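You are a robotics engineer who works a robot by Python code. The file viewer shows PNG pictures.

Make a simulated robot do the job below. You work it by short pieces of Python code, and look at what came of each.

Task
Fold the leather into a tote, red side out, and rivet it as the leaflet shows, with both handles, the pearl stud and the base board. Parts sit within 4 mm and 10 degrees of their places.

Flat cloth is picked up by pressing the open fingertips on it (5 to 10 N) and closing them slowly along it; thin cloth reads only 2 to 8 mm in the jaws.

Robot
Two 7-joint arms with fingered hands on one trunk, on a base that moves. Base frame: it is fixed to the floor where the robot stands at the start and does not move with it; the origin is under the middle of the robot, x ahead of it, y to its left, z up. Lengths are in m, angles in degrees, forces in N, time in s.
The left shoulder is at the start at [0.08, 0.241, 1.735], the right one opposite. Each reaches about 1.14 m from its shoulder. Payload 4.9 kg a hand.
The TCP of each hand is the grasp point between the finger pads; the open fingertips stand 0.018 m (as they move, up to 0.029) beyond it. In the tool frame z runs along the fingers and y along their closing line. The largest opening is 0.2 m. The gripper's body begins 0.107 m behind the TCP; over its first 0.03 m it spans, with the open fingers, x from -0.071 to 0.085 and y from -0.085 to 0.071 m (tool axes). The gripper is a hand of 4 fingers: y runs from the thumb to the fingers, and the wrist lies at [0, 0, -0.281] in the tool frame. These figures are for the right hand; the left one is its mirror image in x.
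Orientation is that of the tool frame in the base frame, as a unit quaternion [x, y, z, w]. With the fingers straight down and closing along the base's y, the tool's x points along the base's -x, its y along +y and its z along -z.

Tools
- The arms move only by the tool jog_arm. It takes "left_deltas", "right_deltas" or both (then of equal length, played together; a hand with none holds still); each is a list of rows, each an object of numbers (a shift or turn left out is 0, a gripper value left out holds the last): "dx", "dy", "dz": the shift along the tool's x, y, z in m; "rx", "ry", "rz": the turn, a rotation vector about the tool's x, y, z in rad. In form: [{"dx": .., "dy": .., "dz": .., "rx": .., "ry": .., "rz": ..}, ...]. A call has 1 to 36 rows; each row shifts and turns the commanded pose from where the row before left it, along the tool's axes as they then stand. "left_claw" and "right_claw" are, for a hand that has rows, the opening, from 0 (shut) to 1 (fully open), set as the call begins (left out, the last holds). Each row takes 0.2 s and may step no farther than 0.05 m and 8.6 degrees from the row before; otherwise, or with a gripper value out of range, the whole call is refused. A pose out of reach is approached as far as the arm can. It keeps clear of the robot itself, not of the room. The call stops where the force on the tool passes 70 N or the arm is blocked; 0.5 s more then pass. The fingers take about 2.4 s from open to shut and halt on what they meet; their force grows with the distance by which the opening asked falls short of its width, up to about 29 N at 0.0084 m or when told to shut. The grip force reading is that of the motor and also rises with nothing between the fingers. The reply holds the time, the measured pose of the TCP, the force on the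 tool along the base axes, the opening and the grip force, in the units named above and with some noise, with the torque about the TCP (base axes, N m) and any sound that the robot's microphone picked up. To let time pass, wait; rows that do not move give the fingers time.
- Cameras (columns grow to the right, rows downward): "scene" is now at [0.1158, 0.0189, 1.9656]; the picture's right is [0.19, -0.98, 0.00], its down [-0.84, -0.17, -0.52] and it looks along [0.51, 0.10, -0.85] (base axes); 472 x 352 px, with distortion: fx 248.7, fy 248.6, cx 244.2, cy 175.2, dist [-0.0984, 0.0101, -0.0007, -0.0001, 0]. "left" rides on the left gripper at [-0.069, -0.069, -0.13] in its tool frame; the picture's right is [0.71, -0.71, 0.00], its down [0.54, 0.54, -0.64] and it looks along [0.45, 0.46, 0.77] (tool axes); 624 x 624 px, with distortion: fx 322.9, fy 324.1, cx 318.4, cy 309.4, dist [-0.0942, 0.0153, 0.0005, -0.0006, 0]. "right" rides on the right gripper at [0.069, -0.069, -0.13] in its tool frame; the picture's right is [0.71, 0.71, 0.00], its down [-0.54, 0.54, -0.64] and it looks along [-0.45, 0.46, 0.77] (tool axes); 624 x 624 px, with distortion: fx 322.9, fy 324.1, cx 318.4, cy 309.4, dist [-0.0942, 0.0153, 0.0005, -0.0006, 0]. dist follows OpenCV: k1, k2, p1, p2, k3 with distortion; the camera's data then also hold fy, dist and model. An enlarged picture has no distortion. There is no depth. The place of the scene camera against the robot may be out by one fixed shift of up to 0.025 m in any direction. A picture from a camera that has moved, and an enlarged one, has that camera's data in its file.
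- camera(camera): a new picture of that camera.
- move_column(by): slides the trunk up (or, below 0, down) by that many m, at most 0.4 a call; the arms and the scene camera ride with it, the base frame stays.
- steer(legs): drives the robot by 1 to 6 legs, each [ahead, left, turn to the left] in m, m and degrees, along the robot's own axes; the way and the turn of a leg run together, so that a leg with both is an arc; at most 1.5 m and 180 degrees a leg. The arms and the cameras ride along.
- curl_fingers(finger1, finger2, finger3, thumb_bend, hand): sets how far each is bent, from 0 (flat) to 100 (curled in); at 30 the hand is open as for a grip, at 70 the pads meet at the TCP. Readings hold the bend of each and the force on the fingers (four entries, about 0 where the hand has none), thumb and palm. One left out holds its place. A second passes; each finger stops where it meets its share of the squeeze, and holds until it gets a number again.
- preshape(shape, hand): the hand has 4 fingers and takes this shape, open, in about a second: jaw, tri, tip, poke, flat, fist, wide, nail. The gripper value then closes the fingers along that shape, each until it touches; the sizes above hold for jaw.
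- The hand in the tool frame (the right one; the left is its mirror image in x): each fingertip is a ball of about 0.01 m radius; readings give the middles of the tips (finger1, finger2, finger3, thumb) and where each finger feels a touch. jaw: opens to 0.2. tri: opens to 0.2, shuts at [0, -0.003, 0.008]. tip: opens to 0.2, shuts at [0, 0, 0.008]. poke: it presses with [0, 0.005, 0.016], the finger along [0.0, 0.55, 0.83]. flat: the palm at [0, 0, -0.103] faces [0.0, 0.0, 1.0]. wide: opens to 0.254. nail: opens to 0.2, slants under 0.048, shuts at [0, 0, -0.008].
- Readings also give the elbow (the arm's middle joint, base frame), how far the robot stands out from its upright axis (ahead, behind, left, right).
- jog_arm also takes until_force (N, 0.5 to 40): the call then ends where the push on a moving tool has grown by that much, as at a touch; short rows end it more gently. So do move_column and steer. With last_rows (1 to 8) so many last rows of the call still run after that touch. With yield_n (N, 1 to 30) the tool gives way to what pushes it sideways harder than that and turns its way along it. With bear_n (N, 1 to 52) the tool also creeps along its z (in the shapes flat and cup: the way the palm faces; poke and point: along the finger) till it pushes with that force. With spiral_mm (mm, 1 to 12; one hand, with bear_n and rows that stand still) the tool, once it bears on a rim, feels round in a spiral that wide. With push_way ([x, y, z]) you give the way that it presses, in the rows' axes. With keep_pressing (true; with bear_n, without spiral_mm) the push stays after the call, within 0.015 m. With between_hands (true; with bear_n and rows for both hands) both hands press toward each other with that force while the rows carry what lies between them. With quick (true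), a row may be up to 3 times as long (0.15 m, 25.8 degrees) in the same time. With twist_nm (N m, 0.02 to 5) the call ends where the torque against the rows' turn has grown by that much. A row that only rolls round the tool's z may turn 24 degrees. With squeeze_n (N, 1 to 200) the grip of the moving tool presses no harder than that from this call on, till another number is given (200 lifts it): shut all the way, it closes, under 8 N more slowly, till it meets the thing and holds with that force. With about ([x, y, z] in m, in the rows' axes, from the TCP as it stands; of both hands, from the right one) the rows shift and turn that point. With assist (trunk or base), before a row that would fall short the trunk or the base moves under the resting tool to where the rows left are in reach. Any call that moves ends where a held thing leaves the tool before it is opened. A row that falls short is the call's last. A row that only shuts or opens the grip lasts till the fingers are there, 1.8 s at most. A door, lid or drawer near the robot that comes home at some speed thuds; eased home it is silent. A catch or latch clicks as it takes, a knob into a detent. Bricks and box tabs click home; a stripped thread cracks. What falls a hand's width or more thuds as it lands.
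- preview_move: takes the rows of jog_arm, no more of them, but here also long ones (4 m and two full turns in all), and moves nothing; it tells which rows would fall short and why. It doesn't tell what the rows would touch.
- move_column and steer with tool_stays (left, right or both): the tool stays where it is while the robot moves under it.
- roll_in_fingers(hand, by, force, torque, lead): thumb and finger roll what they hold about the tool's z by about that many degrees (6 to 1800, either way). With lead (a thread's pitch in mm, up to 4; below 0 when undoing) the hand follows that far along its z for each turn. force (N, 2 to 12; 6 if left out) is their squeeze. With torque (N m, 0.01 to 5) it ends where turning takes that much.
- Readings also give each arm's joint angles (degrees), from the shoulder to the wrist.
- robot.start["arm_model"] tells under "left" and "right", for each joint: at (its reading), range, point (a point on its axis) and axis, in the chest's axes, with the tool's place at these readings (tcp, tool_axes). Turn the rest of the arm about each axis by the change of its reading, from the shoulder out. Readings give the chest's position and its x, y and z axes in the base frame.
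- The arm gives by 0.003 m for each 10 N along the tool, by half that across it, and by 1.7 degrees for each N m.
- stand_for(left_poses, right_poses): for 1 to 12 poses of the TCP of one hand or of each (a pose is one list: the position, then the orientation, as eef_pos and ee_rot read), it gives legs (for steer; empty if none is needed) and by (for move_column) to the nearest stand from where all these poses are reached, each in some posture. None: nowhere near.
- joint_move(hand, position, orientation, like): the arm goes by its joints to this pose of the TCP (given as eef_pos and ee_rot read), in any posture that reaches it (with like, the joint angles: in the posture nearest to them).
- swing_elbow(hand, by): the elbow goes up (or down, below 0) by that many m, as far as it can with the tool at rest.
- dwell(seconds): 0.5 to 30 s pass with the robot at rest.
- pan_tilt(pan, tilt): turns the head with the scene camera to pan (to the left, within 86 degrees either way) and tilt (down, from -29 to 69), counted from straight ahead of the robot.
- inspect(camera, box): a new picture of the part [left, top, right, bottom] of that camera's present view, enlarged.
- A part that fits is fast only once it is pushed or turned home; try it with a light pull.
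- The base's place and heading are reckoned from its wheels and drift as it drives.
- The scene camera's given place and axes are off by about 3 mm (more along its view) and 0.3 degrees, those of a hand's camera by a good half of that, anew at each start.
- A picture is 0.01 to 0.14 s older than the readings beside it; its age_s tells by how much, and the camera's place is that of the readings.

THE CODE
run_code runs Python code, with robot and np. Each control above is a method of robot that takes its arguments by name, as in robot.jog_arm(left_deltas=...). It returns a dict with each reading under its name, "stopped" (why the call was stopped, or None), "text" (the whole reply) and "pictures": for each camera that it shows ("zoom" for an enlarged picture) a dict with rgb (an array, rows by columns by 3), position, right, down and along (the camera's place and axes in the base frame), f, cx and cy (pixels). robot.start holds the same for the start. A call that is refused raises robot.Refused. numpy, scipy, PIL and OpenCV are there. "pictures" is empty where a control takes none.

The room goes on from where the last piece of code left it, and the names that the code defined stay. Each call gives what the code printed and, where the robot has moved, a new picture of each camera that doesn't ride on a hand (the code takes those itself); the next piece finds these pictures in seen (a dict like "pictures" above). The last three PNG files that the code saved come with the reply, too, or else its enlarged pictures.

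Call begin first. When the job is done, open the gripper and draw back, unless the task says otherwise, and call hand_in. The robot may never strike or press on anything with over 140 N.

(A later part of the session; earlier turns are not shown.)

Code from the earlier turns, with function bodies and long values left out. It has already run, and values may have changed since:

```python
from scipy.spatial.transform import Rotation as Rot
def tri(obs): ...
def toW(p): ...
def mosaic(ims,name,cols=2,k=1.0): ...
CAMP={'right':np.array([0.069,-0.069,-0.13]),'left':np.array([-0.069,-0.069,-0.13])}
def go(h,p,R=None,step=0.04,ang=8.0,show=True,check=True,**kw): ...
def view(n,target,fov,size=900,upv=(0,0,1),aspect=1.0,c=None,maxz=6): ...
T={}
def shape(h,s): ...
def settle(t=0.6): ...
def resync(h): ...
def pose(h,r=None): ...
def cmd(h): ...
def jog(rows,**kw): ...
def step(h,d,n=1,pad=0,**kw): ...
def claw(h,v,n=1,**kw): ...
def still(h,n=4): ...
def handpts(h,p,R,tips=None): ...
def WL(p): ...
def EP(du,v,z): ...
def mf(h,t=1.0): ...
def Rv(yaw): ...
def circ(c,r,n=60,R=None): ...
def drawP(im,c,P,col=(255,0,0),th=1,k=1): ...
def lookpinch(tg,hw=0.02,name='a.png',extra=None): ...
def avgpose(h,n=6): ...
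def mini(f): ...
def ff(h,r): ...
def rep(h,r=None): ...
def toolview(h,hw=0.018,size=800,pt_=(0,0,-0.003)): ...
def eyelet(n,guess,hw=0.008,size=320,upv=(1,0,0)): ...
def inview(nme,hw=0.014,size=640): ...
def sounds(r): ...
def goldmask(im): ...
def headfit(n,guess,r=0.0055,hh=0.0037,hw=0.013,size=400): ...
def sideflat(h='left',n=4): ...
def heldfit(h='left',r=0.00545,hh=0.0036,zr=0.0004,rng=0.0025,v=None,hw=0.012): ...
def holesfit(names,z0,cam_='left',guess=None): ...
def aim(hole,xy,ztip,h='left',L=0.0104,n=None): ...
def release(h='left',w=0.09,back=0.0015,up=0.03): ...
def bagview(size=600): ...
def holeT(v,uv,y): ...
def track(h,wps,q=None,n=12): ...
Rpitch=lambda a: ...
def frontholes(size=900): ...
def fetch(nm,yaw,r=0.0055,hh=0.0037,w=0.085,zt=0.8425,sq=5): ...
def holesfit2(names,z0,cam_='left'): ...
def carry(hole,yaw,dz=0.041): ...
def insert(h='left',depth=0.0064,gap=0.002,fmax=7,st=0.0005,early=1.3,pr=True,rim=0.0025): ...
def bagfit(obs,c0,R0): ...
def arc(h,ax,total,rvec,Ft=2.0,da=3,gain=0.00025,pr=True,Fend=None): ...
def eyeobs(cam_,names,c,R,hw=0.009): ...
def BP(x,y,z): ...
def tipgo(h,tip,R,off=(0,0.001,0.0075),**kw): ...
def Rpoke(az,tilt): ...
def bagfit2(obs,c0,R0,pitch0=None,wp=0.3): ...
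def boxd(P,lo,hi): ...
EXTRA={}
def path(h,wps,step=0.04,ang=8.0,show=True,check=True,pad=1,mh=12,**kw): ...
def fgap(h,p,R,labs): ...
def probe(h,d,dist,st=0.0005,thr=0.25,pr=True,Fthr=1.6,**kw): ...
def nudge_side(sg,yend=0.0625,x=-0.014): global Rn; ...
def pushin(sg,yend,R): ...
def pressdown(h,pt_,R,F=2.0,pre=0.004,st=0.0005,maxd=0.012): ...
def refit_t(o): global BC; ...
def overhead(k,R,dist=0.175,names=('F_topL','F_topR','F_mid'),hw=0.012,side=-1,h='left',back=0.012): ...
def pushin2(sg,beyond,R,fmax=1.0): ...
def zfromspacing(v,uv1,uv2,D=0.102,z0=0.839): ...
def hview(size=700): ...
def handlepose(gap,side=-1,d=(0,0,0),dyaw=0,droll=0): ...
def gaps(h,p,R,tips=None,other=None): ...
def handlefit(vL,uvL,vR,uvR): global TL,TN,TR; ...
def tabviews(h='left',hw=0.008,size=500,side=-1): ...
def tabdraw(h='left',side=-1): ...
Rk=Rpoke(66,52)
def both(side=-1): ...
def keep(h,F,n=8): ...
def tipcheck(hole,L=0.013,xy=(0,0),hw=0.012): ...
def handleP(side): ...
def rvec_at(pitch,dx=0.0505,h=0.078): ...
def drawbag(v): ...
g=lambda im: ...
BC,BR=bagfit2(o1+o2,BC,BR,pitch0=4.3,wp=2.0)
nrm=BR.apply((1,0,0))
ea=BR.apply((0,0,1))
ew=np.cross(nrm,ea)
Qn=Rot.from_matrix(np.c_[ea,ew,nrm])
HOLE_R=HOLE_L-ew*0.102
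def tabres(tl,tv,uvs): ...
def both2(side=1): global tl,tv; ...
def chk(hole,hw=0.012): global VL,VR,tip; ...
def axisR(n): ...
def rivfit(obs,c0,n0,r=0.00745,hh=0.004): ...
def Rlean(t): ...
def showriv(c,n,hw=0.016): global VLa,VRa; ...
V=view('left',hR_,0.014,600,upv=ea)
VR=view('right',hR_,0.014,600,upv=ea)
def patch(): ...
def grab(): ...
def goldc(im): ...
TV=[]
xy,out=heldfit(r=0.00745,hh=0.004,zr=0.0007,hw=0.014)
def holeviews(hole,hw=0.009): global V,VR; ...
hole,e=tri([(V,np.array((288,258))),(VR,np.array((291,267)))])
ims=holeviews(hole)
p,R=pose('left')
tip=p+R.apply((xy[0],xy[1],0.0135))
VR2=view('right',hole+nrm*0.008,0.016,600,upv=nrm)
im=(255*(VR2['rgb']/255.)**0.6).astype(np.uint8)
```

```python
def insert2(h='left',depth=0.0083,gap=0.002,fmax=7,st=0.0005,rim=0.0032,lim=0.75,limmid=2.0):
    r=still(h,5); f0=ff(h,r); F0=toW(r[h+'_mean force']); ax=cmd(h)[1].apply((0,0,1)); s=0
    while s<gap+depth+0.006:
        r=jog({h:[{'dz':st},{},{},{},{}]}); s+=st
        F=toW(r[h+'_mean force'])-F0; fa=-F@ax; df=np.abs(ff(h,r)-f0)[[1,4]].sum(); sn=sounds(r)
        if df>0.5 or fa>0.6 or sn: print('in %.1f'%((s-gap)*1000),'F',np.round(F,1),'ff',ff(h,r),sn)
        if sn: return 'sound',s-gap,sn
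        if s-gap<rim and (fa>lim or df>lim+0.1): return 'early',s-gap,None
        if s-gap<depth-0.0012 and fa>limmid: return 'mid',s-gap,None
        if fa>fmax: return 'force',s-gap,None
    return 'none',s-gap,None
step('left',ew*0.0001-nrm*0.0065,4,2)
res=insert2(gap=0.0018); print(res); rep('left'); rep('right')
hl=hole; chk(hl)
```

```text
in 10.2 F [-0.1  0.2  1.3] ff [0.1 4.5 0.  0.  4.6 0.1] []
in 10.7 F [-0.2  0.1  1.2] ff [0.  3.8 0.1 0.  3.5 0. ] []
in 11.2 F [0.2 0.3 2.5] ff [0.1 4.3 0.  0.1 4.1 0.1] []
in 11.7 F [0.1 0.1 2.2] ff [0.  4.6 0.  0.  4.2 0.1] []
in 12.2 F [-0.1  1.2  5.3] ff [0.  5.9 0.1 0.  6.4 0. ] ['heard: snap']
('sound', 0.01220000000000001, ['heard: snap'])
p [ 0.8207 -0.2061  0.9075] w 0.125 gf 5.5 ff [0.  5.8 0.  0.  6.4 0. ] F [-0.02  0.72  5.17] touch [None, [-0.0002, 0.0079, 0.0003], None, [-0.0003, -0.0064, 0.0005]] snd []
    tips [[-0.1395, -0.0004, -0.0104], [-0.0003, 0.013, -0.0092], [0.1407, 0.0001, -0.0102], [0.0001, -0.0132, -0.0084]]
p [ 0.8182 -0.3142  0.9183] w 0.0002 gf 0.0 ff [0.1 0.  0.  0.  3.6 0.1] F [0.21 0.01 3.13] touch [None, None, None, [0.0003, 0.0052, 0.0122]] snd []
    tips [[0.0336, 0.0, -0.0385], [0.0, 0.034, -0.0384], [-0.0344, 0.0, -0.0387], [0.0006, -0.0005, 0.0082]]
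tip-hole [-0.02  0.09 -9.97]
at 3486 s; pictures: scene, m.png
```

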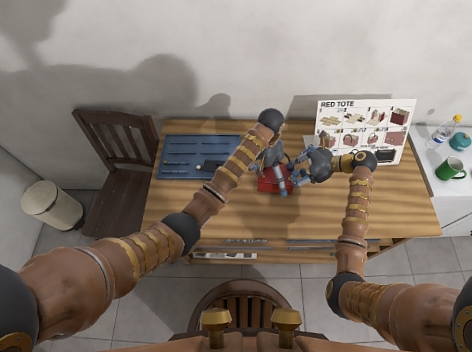

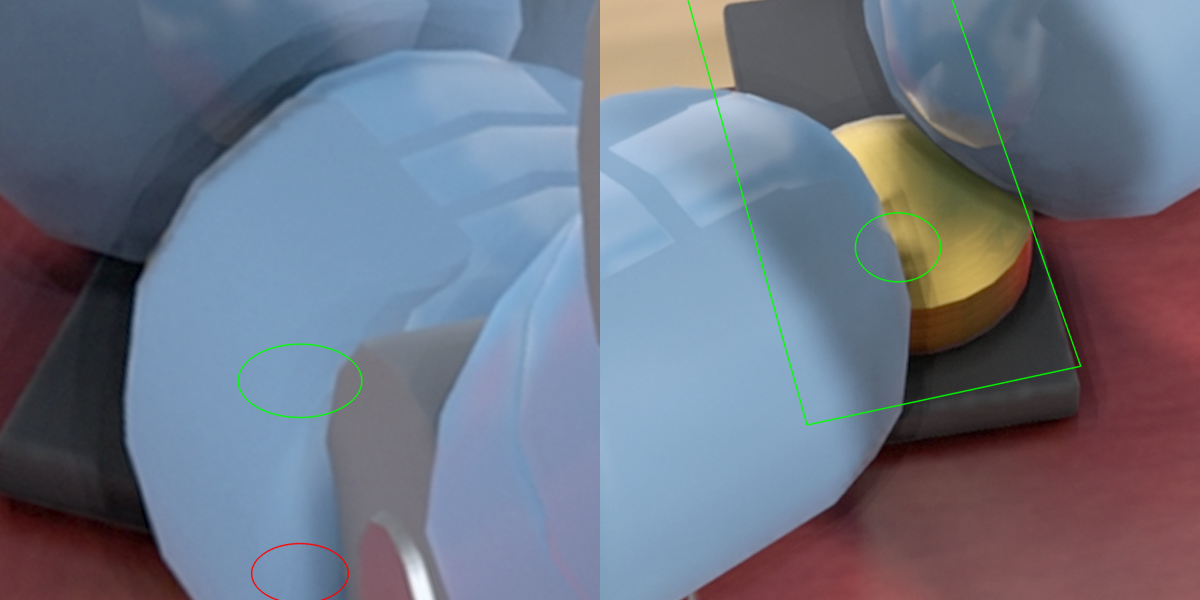

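```python
release(w=0.115,back=0.002,up=0.04); rep('left')
resync('right'); r=step('right',(0,0,0.006),4,1); step('right',(0,0,0.022),4,1); rep('right')
go('right',HOLE_R+[-0.045,-0.165,0.035],Rk,step=0.015,show=False)
Ro=Qn*Rv(-60); po=HOLE_R+nrm*0.18-Ro.apply(CAMP['left']); print(gaps('left',po,Ro))
go('left',po,Ro,step=0.015,show=False); settle(0.8)
VH=view('left',HOLE_R,0.008,600,upv=ea); im=(255*(VH['rgb']/255.)**0.7).astype(np.uint8)
VR=view('right',HOLE_R,0.008,600,upv=ea); im2=(255*(VR['rgb']/255.)**0.7).astype(np.uint8)
VB=view('right',BP(0.02,0,0.07),0.11,600)
mosaic([im,im2,VB['rgb']],'a.png',cols=3); print(Qn.inv().apply(VH['position']-HOLE_R))
```

```text
p [ 0.8176 -0.2062  0.9494] w 0.0224 gf 0.1 ff [0.  0.  0.  0.1 0.  0. ] F [0.1  0.18 0.12] touch None snd []
    tips [[-0.146, 0.0003, -0.0143], [-0.0002, 0.021, -0.008], [0.1463, -0.0007, -0.0133], [0.0001, -0.0209, -0.0087]]
p [ 0.8167 -0.3144  0.946 ] w 0.0002 gf 0.0 ff [0.  0.  0.1 0.1 0.  0. ] F [ 0.01 -0.1   0.08] touch None snd []
    tips [[0.0336, 0.0, -0.0385], [0.0, 0.034, -0.0384], [-0.0344, 0.0, -0.0387], [0.0006, -0.0005, 0.0082]]
{'hand': (43, 'f1tip'), 'bag': (75, 'th'), 'hF': (123, 'thtip'), 'table': (137, 'f1tip'), 'tray': (199, 'f3tip'), 'leaflet': (13, 'f2')}
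[ 0.0004 -0.0023  0.1804]
at 3501 s; pictures: scene, a.png
```

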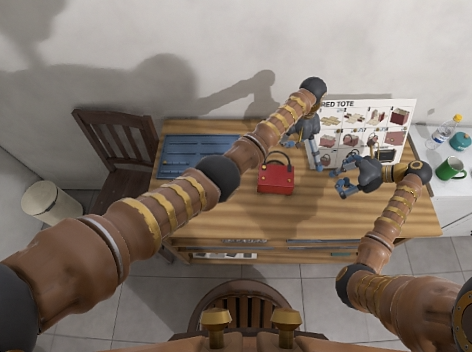

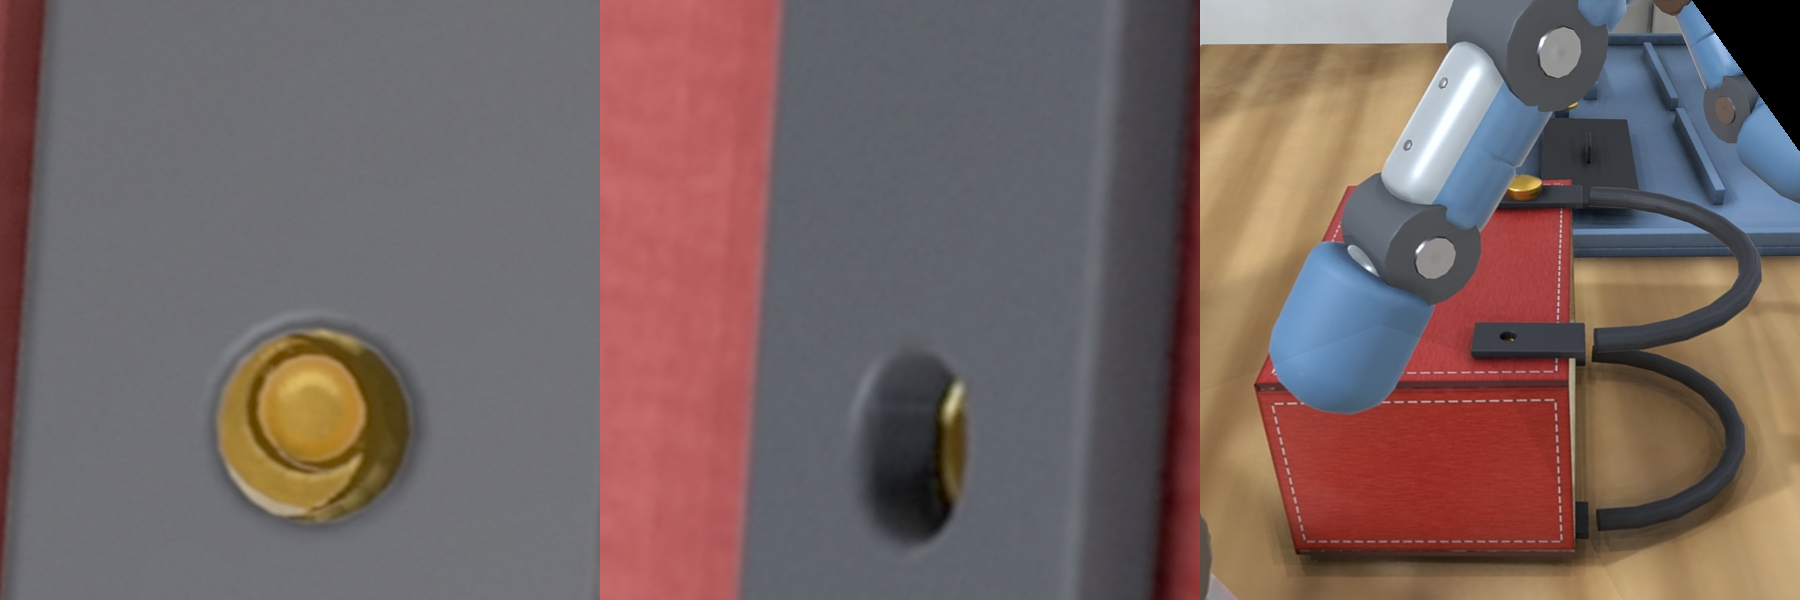

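```python
hR2,e=tri([(VH,np.array((313,425))),(VR,np.array((311,447)))]); print(hR2,e)
d=hole-hR2; dy=np.arctan2(d[1],d[0])-np.arctan2(ew[1],ew[0]); print(np.degrees(dy),np.linalg.norm(d))
BR=Rot.from_rotvec([0,0,dy])*BR; BC=hR2-BR.apply((0.0387,0.051,0.0773)); BC[2]=0.8622
nrm=BR.apply((1,0,0)); ea=BR.apply((0,0,1)); ew=np.cross(nrm,ea); Qn=Rot.from_matrix(np.c_[ea,ew,nrm]); HOLE_R=hR2.copy(); print(BC,nrm,ea)
EXTRA['hB']=(handleP(1),0.0045)
p,R=cmd('left')
path('left',[((0.88,-0.1,0.96),R),((0.86,0.17,0.94),Rv(-80)),((0.85,0.19,0.93),Rv(-165))],show=False)
T['b0']=T['b0']+[-0.0005,0.0015,0]
ok,ims=fetch('b0',-165,r=0.0075,hh=0.004,w=0.108,zt=0.842); print(ok); mosaic(ims,'a.png',cols=3)
```

```text
[ 0.8082 -0.3081  0.9062] [array([ 0.2, 10.8]), array([  0.1, -10.9])]
-7.609886558988596 0.10293502536404862
[ 0.7412 -0.248   0.8622] [-0.0745  0.009   0.9972] [ 0.9889 -0.1285  0.075 ]
head [0.8743 0.2233 0.844 ] 0.9505903647473518 [0.8749 0.2228 0.8762]
p [0.8744 0.223  0.842 ] w 0.0224 gf 0.1 ff [0. 0. 0. 0. 0. 0.] F [0.24 0.45 0.22] touch None snd []
    tips [[-0.146, 0.0003, -0.0143], [-0.0002, 0.021, -0.008], [0.1463, -0.0007, -0.0133], [0.0001, -0.0209, -0.0087]]
p [0.8744 0.223  0.842 ] w 0.0082 gf 5.0 ff [0.1 5.2 0.  0.  4.2 0. ] F [-0.88 -0.18  1.19] touch [None, [0.0001, 0.0084, 0.0], None, [-0.0003, -0.0068, -0.0003]] snd []
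    tips [[-0.1212, 0.0, 0.0039], [0.0002, 0.0157, -0.0082], [0.1214, -0.0003, 0.0039], [0.0005, -0.0129, -0.0084]]
p [0.8745 0.2231 0.8459] w 0.0076 gf 5.4 ff [0.1 4.2 0.  0.  4.4 0. ] F [0.08 0.19 0.16] touch [None, [-0.0011, 0.0075, 0.001], None, [0.0013, -0.0068, 0.001]] snd []
    tips [[-0.1212, 0.0, 0.0039], [0.0005, 0.015, -0.0069], [0.1214, -0.0003, 0.0039], [0.0005, -0.0129, -0.0084]]
True
at 3519 s; pictures: scene, a.png
```

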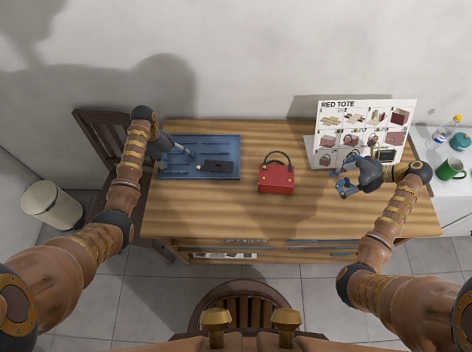

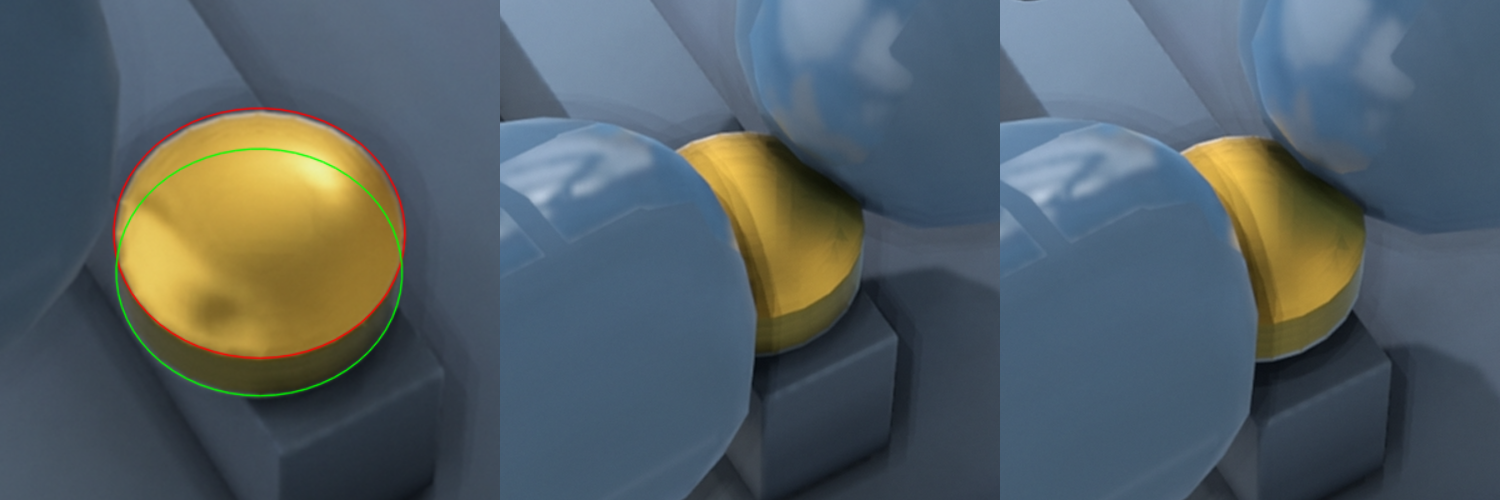

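```python
sideflat()
step('left',(0,0,0.011),8,1); rep('left')
p,R=cmd('left')
go('left',(p[0],p[1],0.95),R,step=0.012,show=False)
def tipviews(P,yaws,xy,r=0.00745,zr=0.0007,hh=0.004,L=0.013,hw=0.012,Q=None):
    TV=[];ims=[]; Q=Qn if Q is None else Q
    for yw in yaws:
        go('left',P,Q*Rv(yw),step=0.018,show=False); settle(0.8)
        p,R=pose('left'); v=view('right',p+R.apply((0,0,0.006)),hw,600,upv=nrm); TV.append((v,p,R))
        im=(255*(v['rgb']/255.)**0.6).astype(np.uint8)
        drawP(im,v,p+R.apply(circ((xy[0],xy[1],zr),r))); drawP(im,v,p+R.apply(circ((xy[0],xy[1],zr+hh),r)),(0,255,0)); drawP(im,v,p+R.apply(circ((xy[0],xy[1],L),0.002)),(0,255,255)); ims.append(im)
        print(np.round(R.inv().apply(v['position']-p),3))
    return TV,ims
xy,out=heldfit(r=0.00745,hh=0.004,zr=0.0007,hw=0.014); print(xy)
TV,ims=tipviews((0.81,-0.2,0.968),(-140,-50),xy)
go('left',HOLE_R+nrm*0.044,Qn*Rv(-50),step=0.012,show=False); settle(0.8); rep('left')
xy,out=heldfit(r=0.00745,hh=0.004,zr=0.0007,hw=0.014); print(xy)
mosaic(ims+[out]+holeviews(HOLE_R),'m.png',cols=3)
```

```text
bend [0.0, 73.0, 2.0, 63.0] [0.  4.2 0.  0.  4.5 0. ]
p [0.8744 0.2232 0.8568] w 0.126 gf 4.5 ff [0.1 4.2 0.  0.  4.4 0.1] F [-0.02 -0.17  0.15] touch [None, [-0.001, 0.0076, 0.0004], None, [0.0005, -0.0073, 0.0015]] snd []
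    tips [[-0.1403, -0.0003, -0.0094], [0.0005, 0.015, -0.0069], [0.1402, -0.0001, -0.01], [0.0005, -0.0129, -0.0084]]
[0.0005 0.0005]
[ 0.303  0.189 -0.103]
[-0.191  0.298 -0.105]
p [ 0.8053 -0.3077  0.951 ] w 0.1256 gf 4.7 ff [0.1 4.3 0.  0.1 4.2 0.1] F [-0.01 -0.1   0.1 ] touch [None, [-0.0008, 0.0082, 0.0009], None, [0.001, -0.0069, 0.0011]] snd []
    tips [[-0.1403, -0.0003, -0.0094], [0.0005, 0.015, -0.0069], [0.1402, -0.0001, -0.01], [0.0005, -0.0129, -0.0084]]
[0.0005 0.0006]
at 3541 s; pictures: scene, m.png
```

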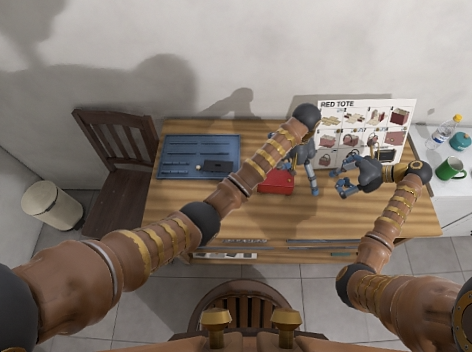

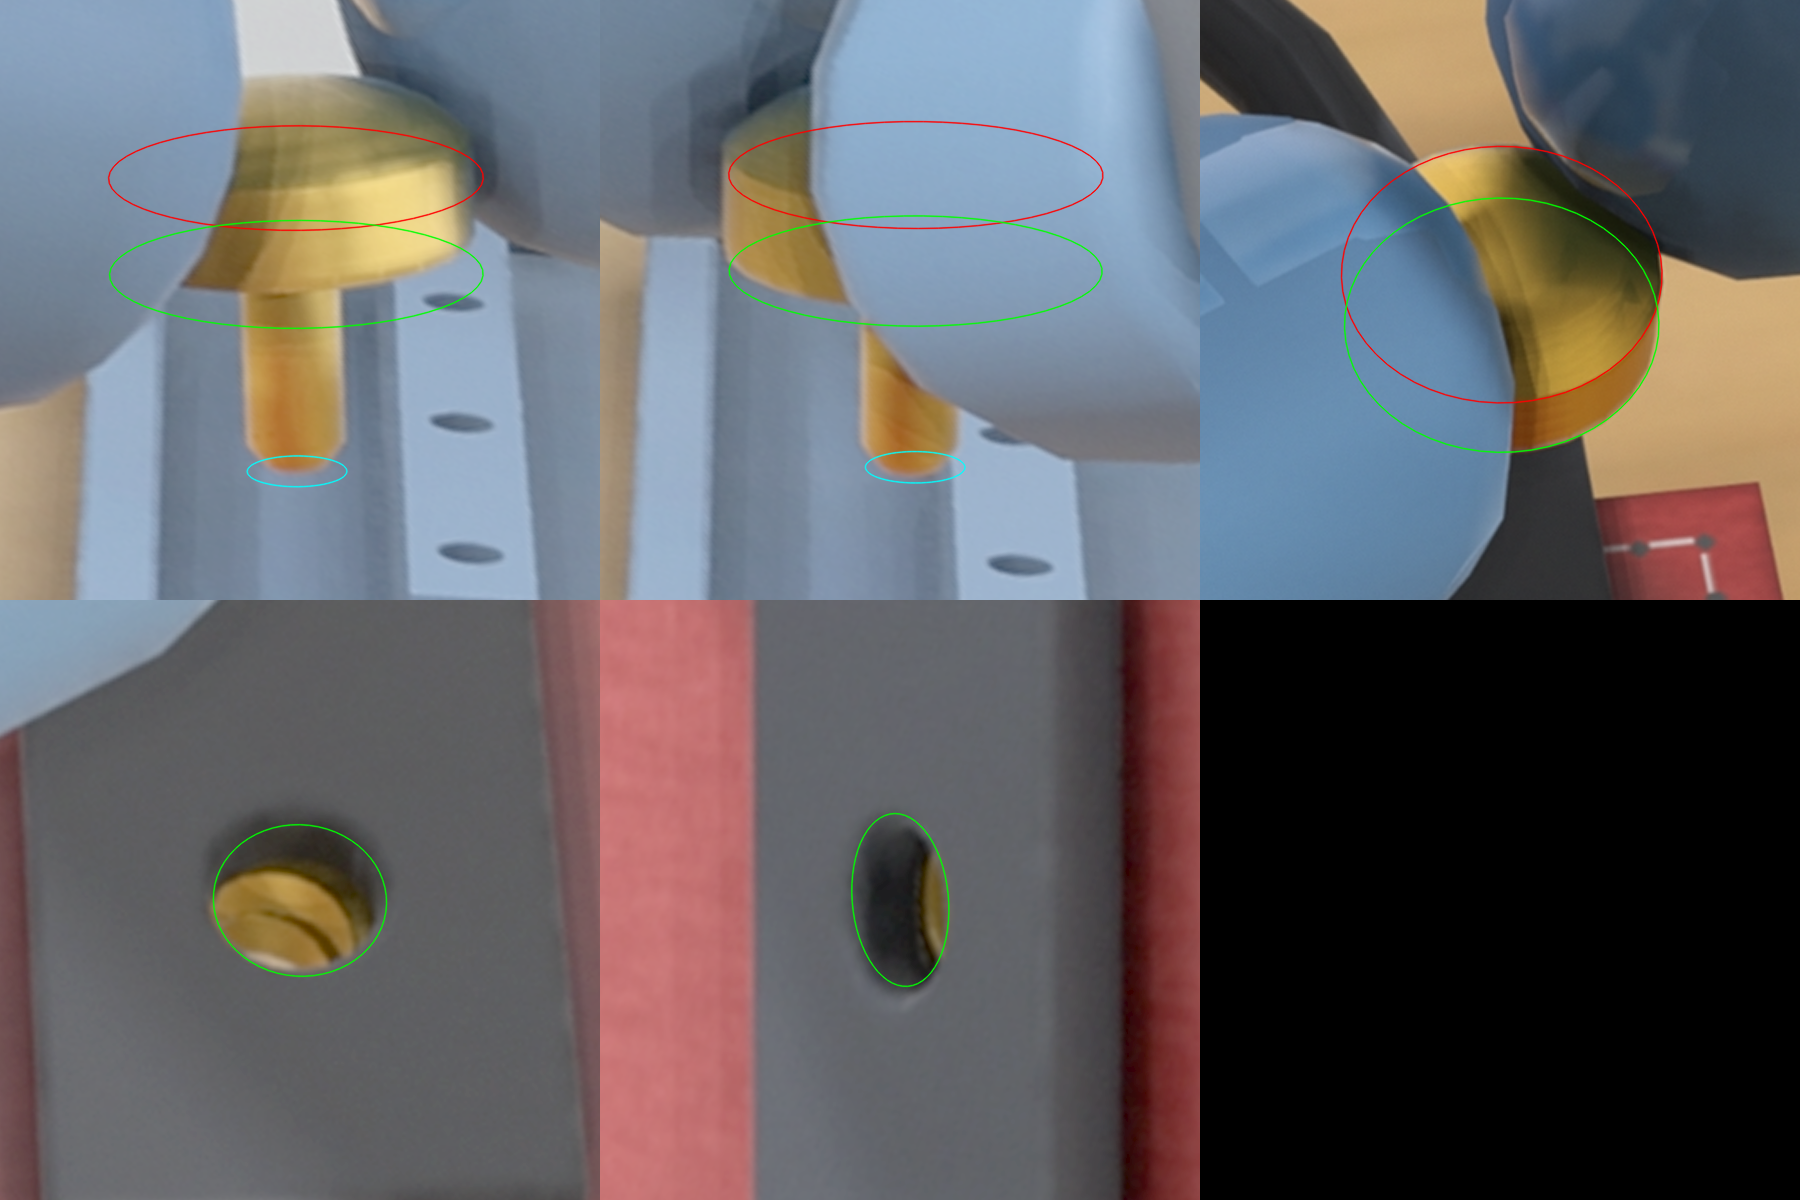

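```python
hole,e=tri([(V,np.array((296,291))),(VR,np.array((299,306)))]); print(hole,e)
xy=np.array([0.00085,0.0004])
aim(hole+ew*0.00045,xy,0.007,L=0.0135); settle(0.6); rep('left')
ims=holeviews(hole); p,R=pose('left'); tip=p+R.apply((xy[0],xy[1],0.0135)); print(np.round(Qn.inv().apply(tip-hole)*1000,2))
VR2=view('right',hole+nrm*0.005,0.012,600,upv=nrm); im=(255*(VR2['rgb']/255.)**0.6).astype(np.uint8)
drawP(im,VR2,circ(tip,0.002,R=Qn)); drawP(im,VR2,circ(hole,0.0026,R=Qn),(0,255,255))
mosaic([ims[0],im],'m.png',cols=2)
```

```text
[ 0.8082 -0.3081  0.9063] [array([2.8, 6.5]), array([-4.2, -5.7])]
p [ 0.8055 -0.3077  0.9266] w 0.1256 gf 4.3 ff [0.  4.2 0.1 0.  4.3 0. ] F [-0.36 -0.31 -0.01] touch [None, [-0.0017, 0.0088, 0.0008], None, [0.0007, -0.0069, 0.0015]] snd []
    tips [[-0.1403, -0.0003, -0.0094], [0.0005, 0.015, -0.0069], [0.1402, -0.0001, -0.01], [0.0005, -0.0129, -0.0084]]
[-0.19  0.28  6.91]
at 3544 s; pictures: scene, m.png
```

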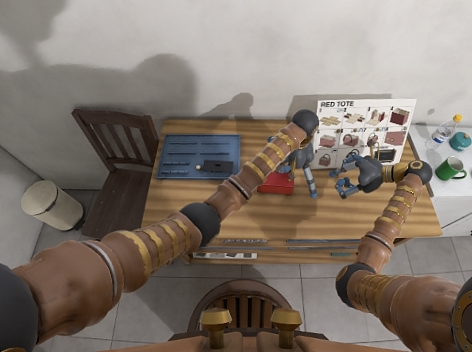

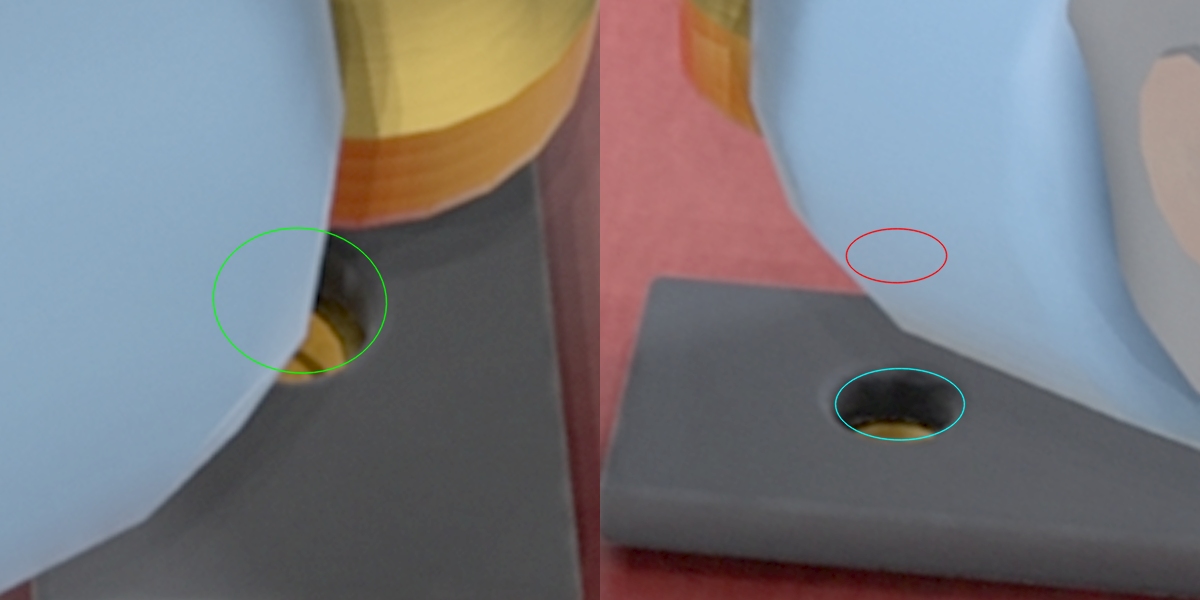

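```python
p,R=cmd('left'); tip=p+R.apply((xy[0],xy[1],0.0135)); R2=Qn*Rv(-36)
go('left',tip-R2.apply((xy[0],xy[1],0.0135))+ew*0.0002-nrm*0.002,R2,step=0.002,ang=3,show=False); settle(0.8); print(gaps('left',*cmd('left')))
def chk2(hole,L=0.0135):
    global VR2,tip
    ims=holeviews(hole); p,R=pose('left'); tip=p+R.apply((xy[0],xy[1],L)); print(np.round(Qn.inv().apply(tip-hole)*1000,2))
    VR2=view('right',hole+nrm*0.005,0.012,600,upv=nrm); im=(255*(VR2['rgb']/255.)**0.6).astype(np.uint8)
    drawP(im,VR2,circ(tip,0.002,R=Qn)); drawP(im,VR2,circ(hole,0.0026,R=Qn),(0,255,255))
    VL=toolview('left',0.018,600,(0,0,0.008)); i3=(255*(VL['rgb']/255.)**0.6).astype(np.uint8)
    tabo=hole+np.array([[-0.0107,-0.008],[-0.0107,0.008],[0.0243,0.008],[0.0243,-0.008],[-0.0107,-0.008]])@np.array([ea,ew]); drawP(i3,VL,tabo,(0,255,0))
    mosaic([ims[0],im,i3],'m.png',cols=3)
chk2(hole)
```

```text
{'hand': (50, 'f1tip'), 'bag': (15, 'f2tip'), 'hF': (87, 'f2tip'), 'hB': (11, 'f2tip'), 'table': (96, 'f1tip'), 'tray': (129, 'f3tip'), 'leaflet': (85, 'f2')}
[-0.32  0.82  4.48]
at 3546 s; pictures: scene, m.png
```

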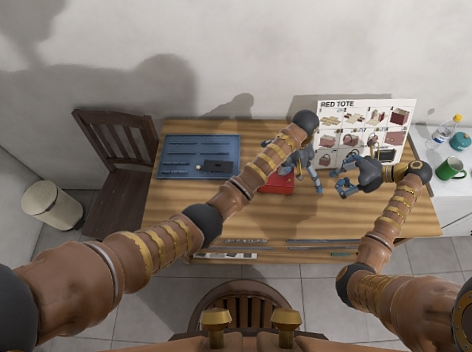

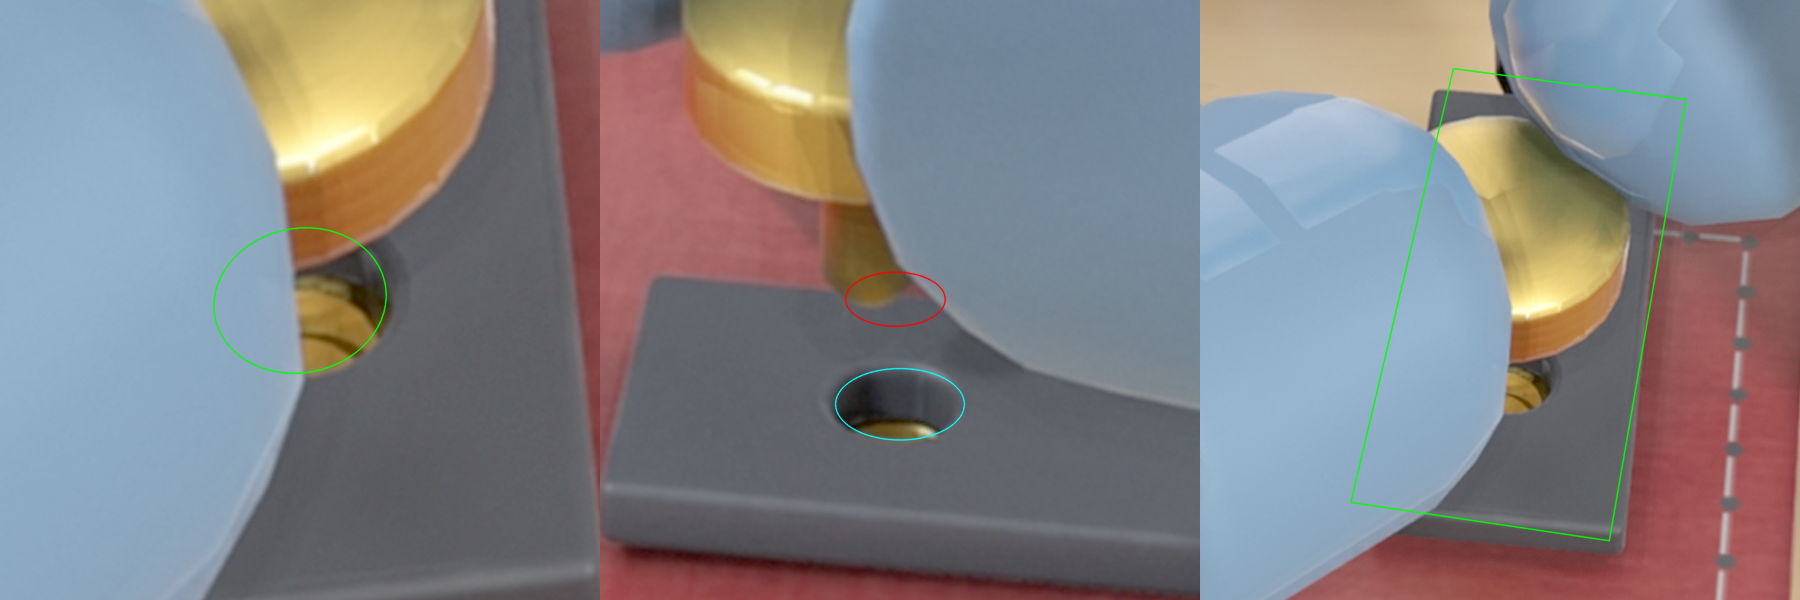

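```python
step('left',ea*0.001-ew*0.0008-nrm*0.0015,3,3); settle(0.8)
chk2(hole)
```

```text
[0.35 0.06 2.97]
at 3548 s; pictures: scene, m.png
```

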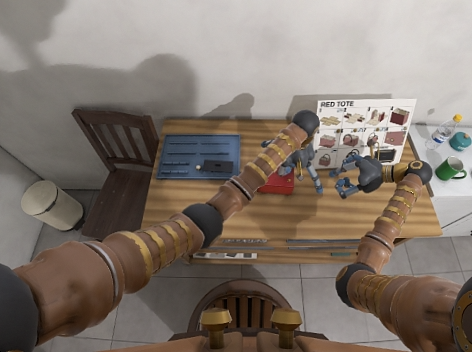

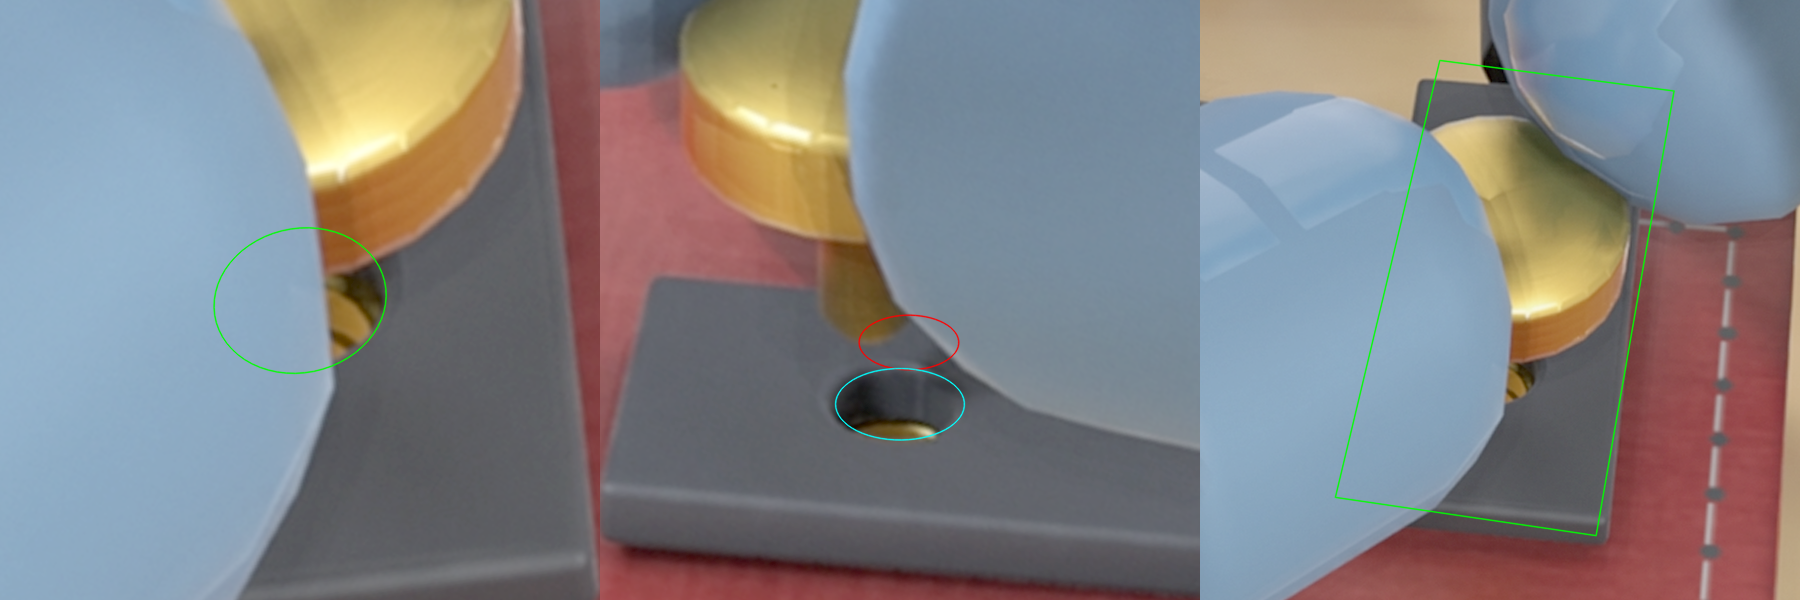

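```python
step('left',ea*0.0011,2,3); settle(0.8)
chk2(hole)
```

```text
[ 1.43 -0.03  3.04]
at 3550 s; pictures: scene, m.png
```

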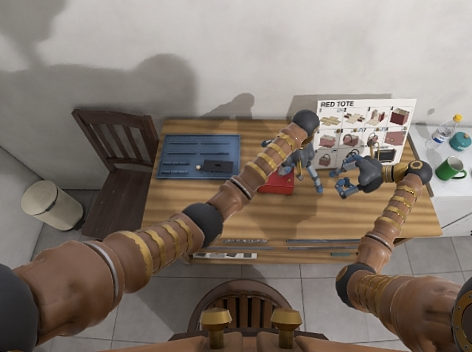

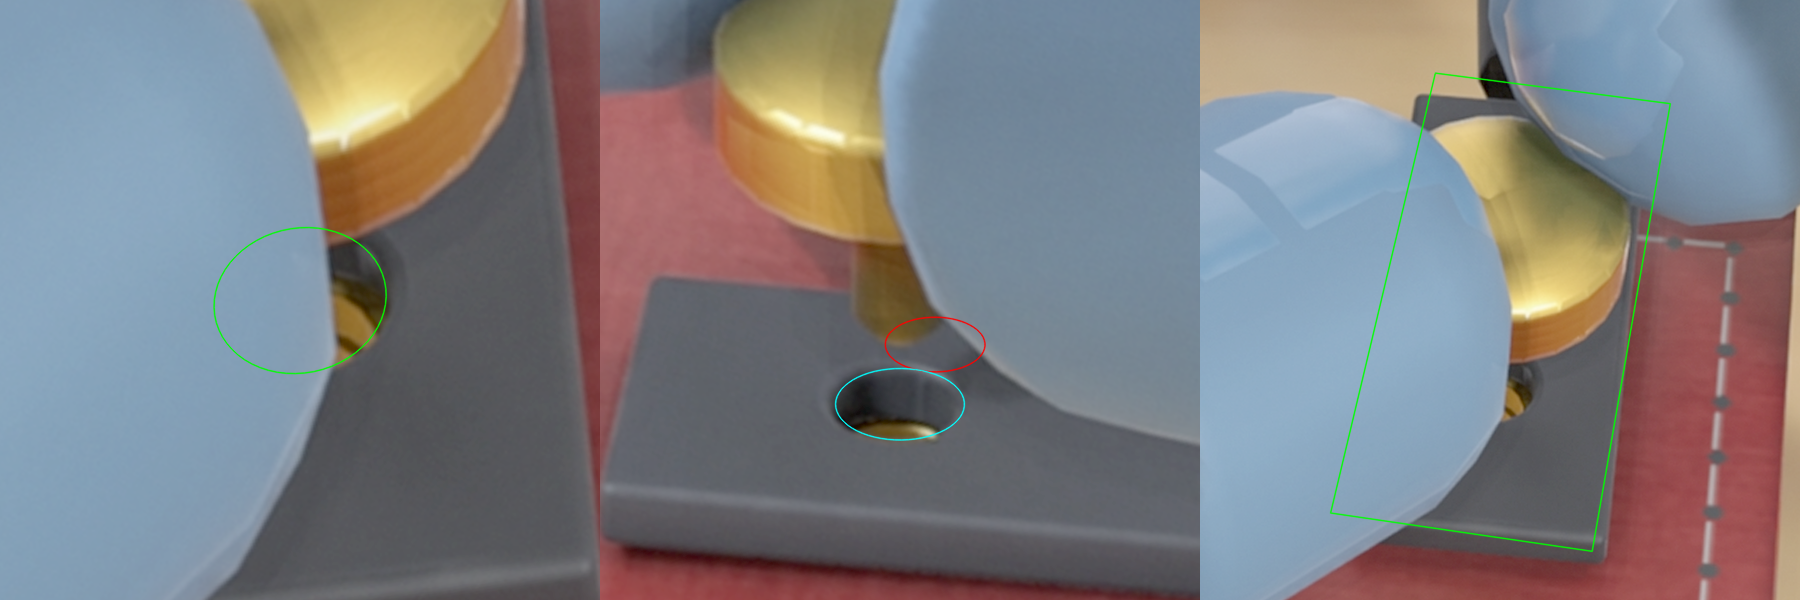

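```python
step('left',-nrm*0.002,4,3); settle(0.6)
chk2(hole)
```

```text
[ 1.4  -0.06  1.13]
at 3552 s; pictures: scene, m.png
```

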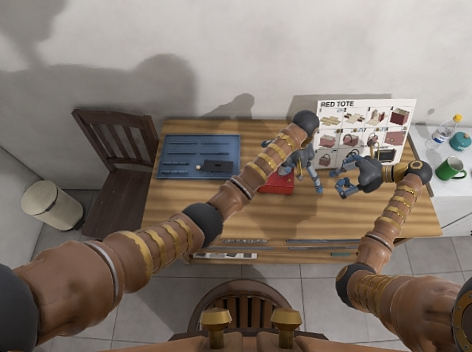

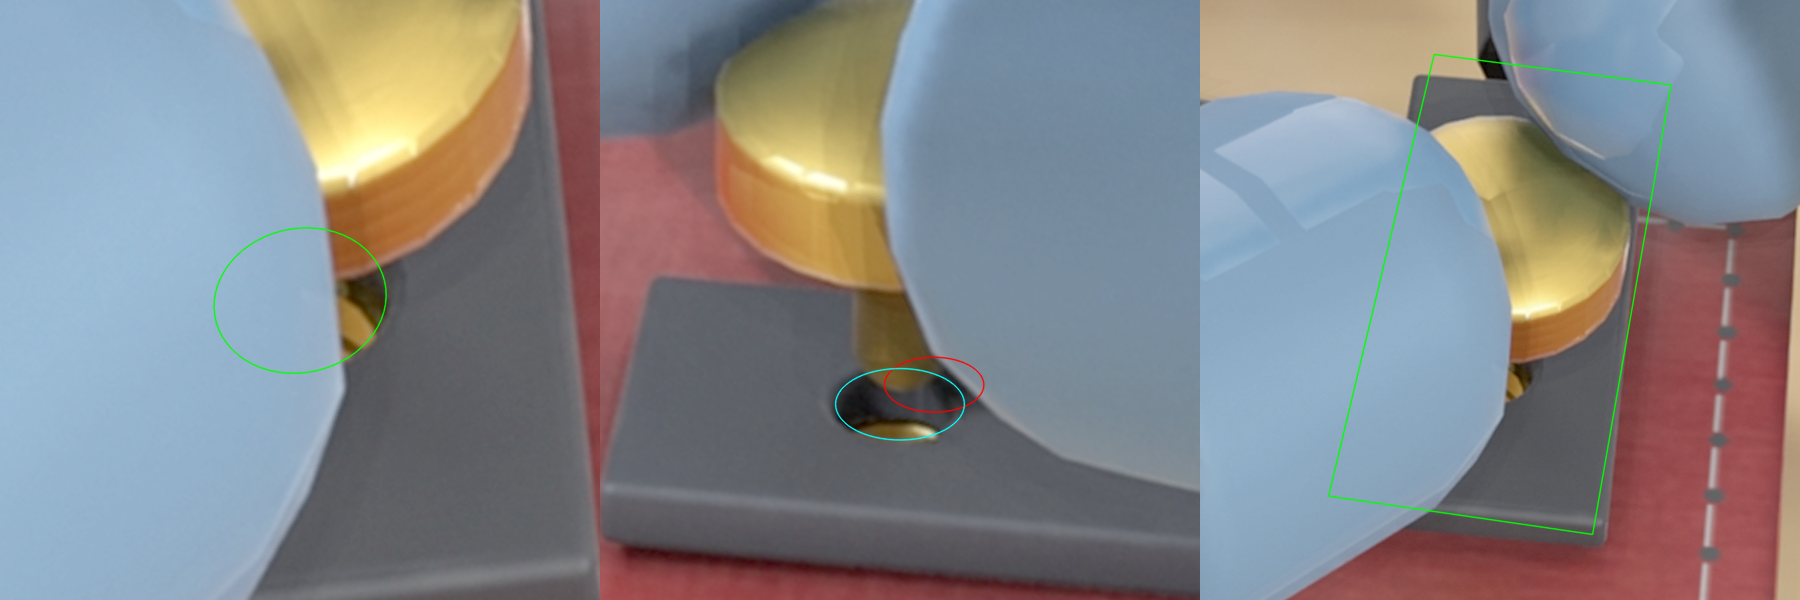

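```python
res=insert2(gap=0.0012); print(res); rep('left')
chk2(hole)
```

```text
in 7.8 F [0.3 0.6 1.3] ff [0.  4.9 0.1 0.1 5.2 0.1] []
in 9.8 F [-0.2  0.5 -0.1] ff [0.  4.2 0.  0.  4.7 0.1] []
in 10.3 F [-0.4  0.6  0.8] ff [0.  4.5 0.  0.  4.6 0. ] []
in 10.8 F [-0.   0.3  0.8] ff [0.  4.5 0.  0.1 4.3 0. ] []
in 11.3 F [-0.1  0.7  2. ] ff [0.  5.9 0.1 0.  5.5 0.1] []
in 11.8 F [-0.2  0.6  2.3] ff [0.  5.9 0.1 0.  5.5 0. ] []
in 12.3 F [0.1 0.9 5.2] ff [0.  5.8 0.1 0.  5.3 0. ] ['heard: snap']
('sound', 0.012300000000000009, ['heard: snap'])
p [ 0.8082 -0.3086  0.9078] w 0.1259 gf 5.4 ff [0.1 5.9 0.1 0.  5.1 0.1] F [-0.24  0.85  5.06] touch [None, [-0.0005, 0.0083, 0.0009], None, [0.0013, -0.0062, 0.0019]] snd []
    tips [[-0.1403, -0.0003, -0.0094], [-0.0003, 0.015, -0.0071], [0.1402, -0.0001, -0.01], [0.0005, -0.0129, -0.0084]]
[ 2.03  0.33 -9.54]
at 3585 s; pictures: scene, m.png
```

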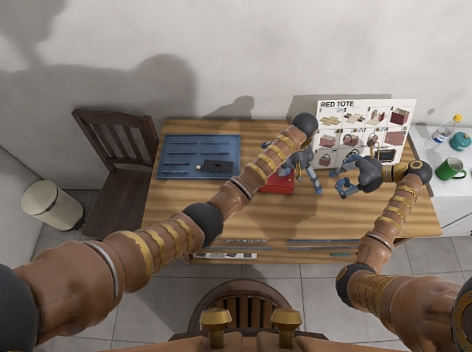

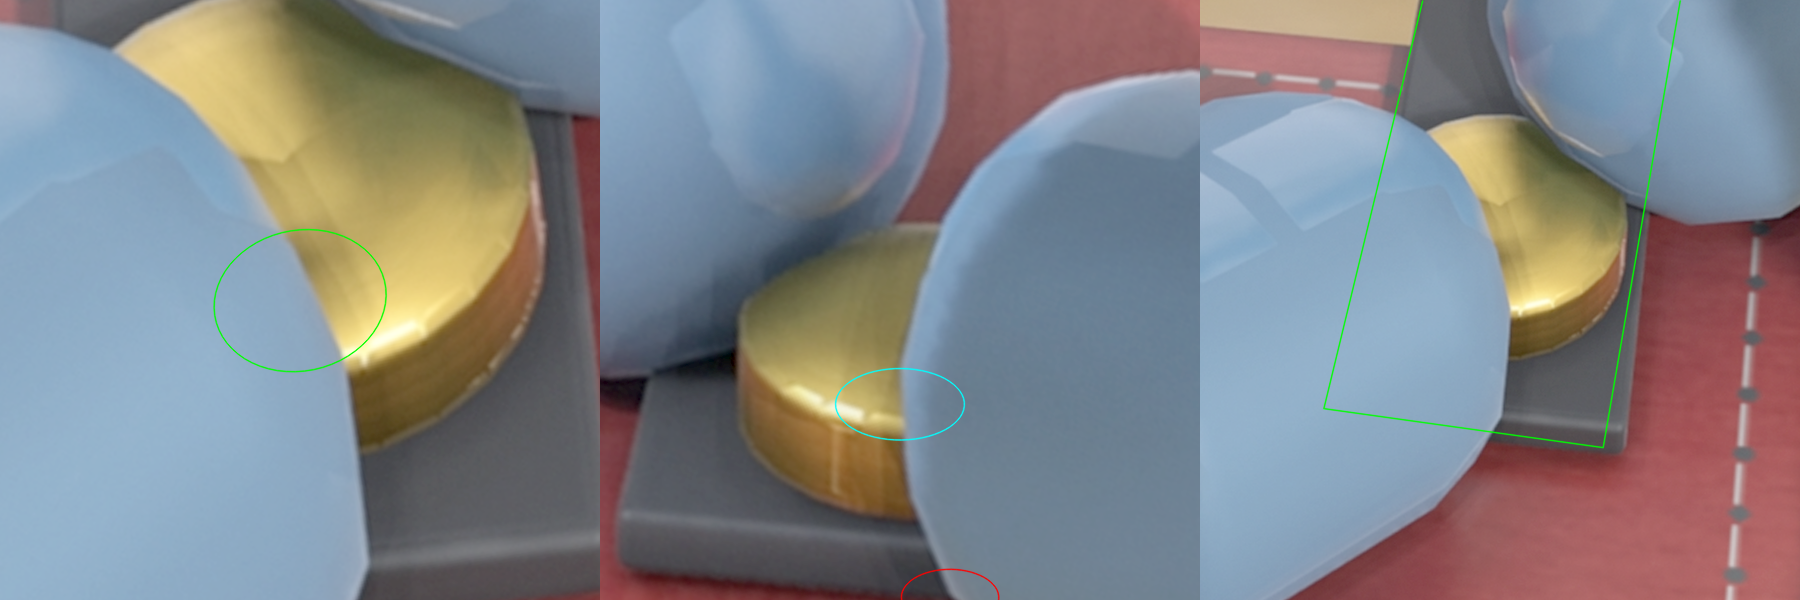

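```python
release(w=0.115,back=0.002,up=0.04); rep('left')
go('left',(0.81,-0.24,0.955),Rv(-97),show=False); 
step('right',(-0.012,-0.04,0.0),4,1)
shape('left','tip'); claw('left',0.84,2); settle(0.5)
V1=view('left',BP(0.0367,0,0.07),0.11,800,upv=ea); VR=view('right',BP(0,0,0.07),0.13,800)
mosaic([drawbag(V1),drawbag(VR)],'a.png')
tipsP=[[0.139,0,-0.009],[0,0.078,0.008],[-0.139,0,-0.009],[0,-0.078,0.008]]
P,rad,lab=handpts('left',np.zeros(3),Rv(-90),tipsP); cen=Rv(-90).apply((0,0,0.008)); HH=np.r_[handleP(-1),handleP(1)]
for (gx,gz) in [(0,0.078),(0,0.082),(0,0.085),(0.005,0.082)]:
    o=[]
    for ang in range(-90,91,10):
        Rb=Rot.from_euler('y',ang,degrees=True); X=cen+Rb.apply(HH-[gx,0,gz])
        o.append(int((np.linalg.norm(P[:,None]-X[None],axis=2).min(1)-rad-0.0045).min()*1000))
    print(gx,gz,o)
```

```text
p [ 0.8052 -0.3082  0.9499] w 0.0222 gf 0.1 ff [0.  0.  0.1 0.  0.  0. ] F [ 0.16 -0.   -0.1 ] touch None snd []
    tips [[-0.1461, -0.0001, -0.013], [-0.0005, 0.0217, -0.0075], [0.1457, 0.0003, -0.0124], [0.0005, -0.0215, -0.0074]]
0 0.078 [-7, -8, -5, 0, 0, -5, -14, -14, -4, 0, -4, -14, -14, -5, 0, 0, -5, -8, -7]
0 0.082 [-8, -6, -8, -4, -1, -7, -11, -10, -6, -4, -6, -10, -11, -7, -1, -4, -8, -6, -8]
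0 0.085 [-8, -6, -9, -7, -3, -9, -11, -11, -8, -7, -8, -11, -11, -9, -3, -7, -9, -6, -8]
0.005 0.082 [-3, -9, -11, -4, -6, -9, -14, -10, -9, -3, -6, -10, -13, -8, -2, -3, -3, -5, -13]
at 3596 s; pictures: scene, a.png
```

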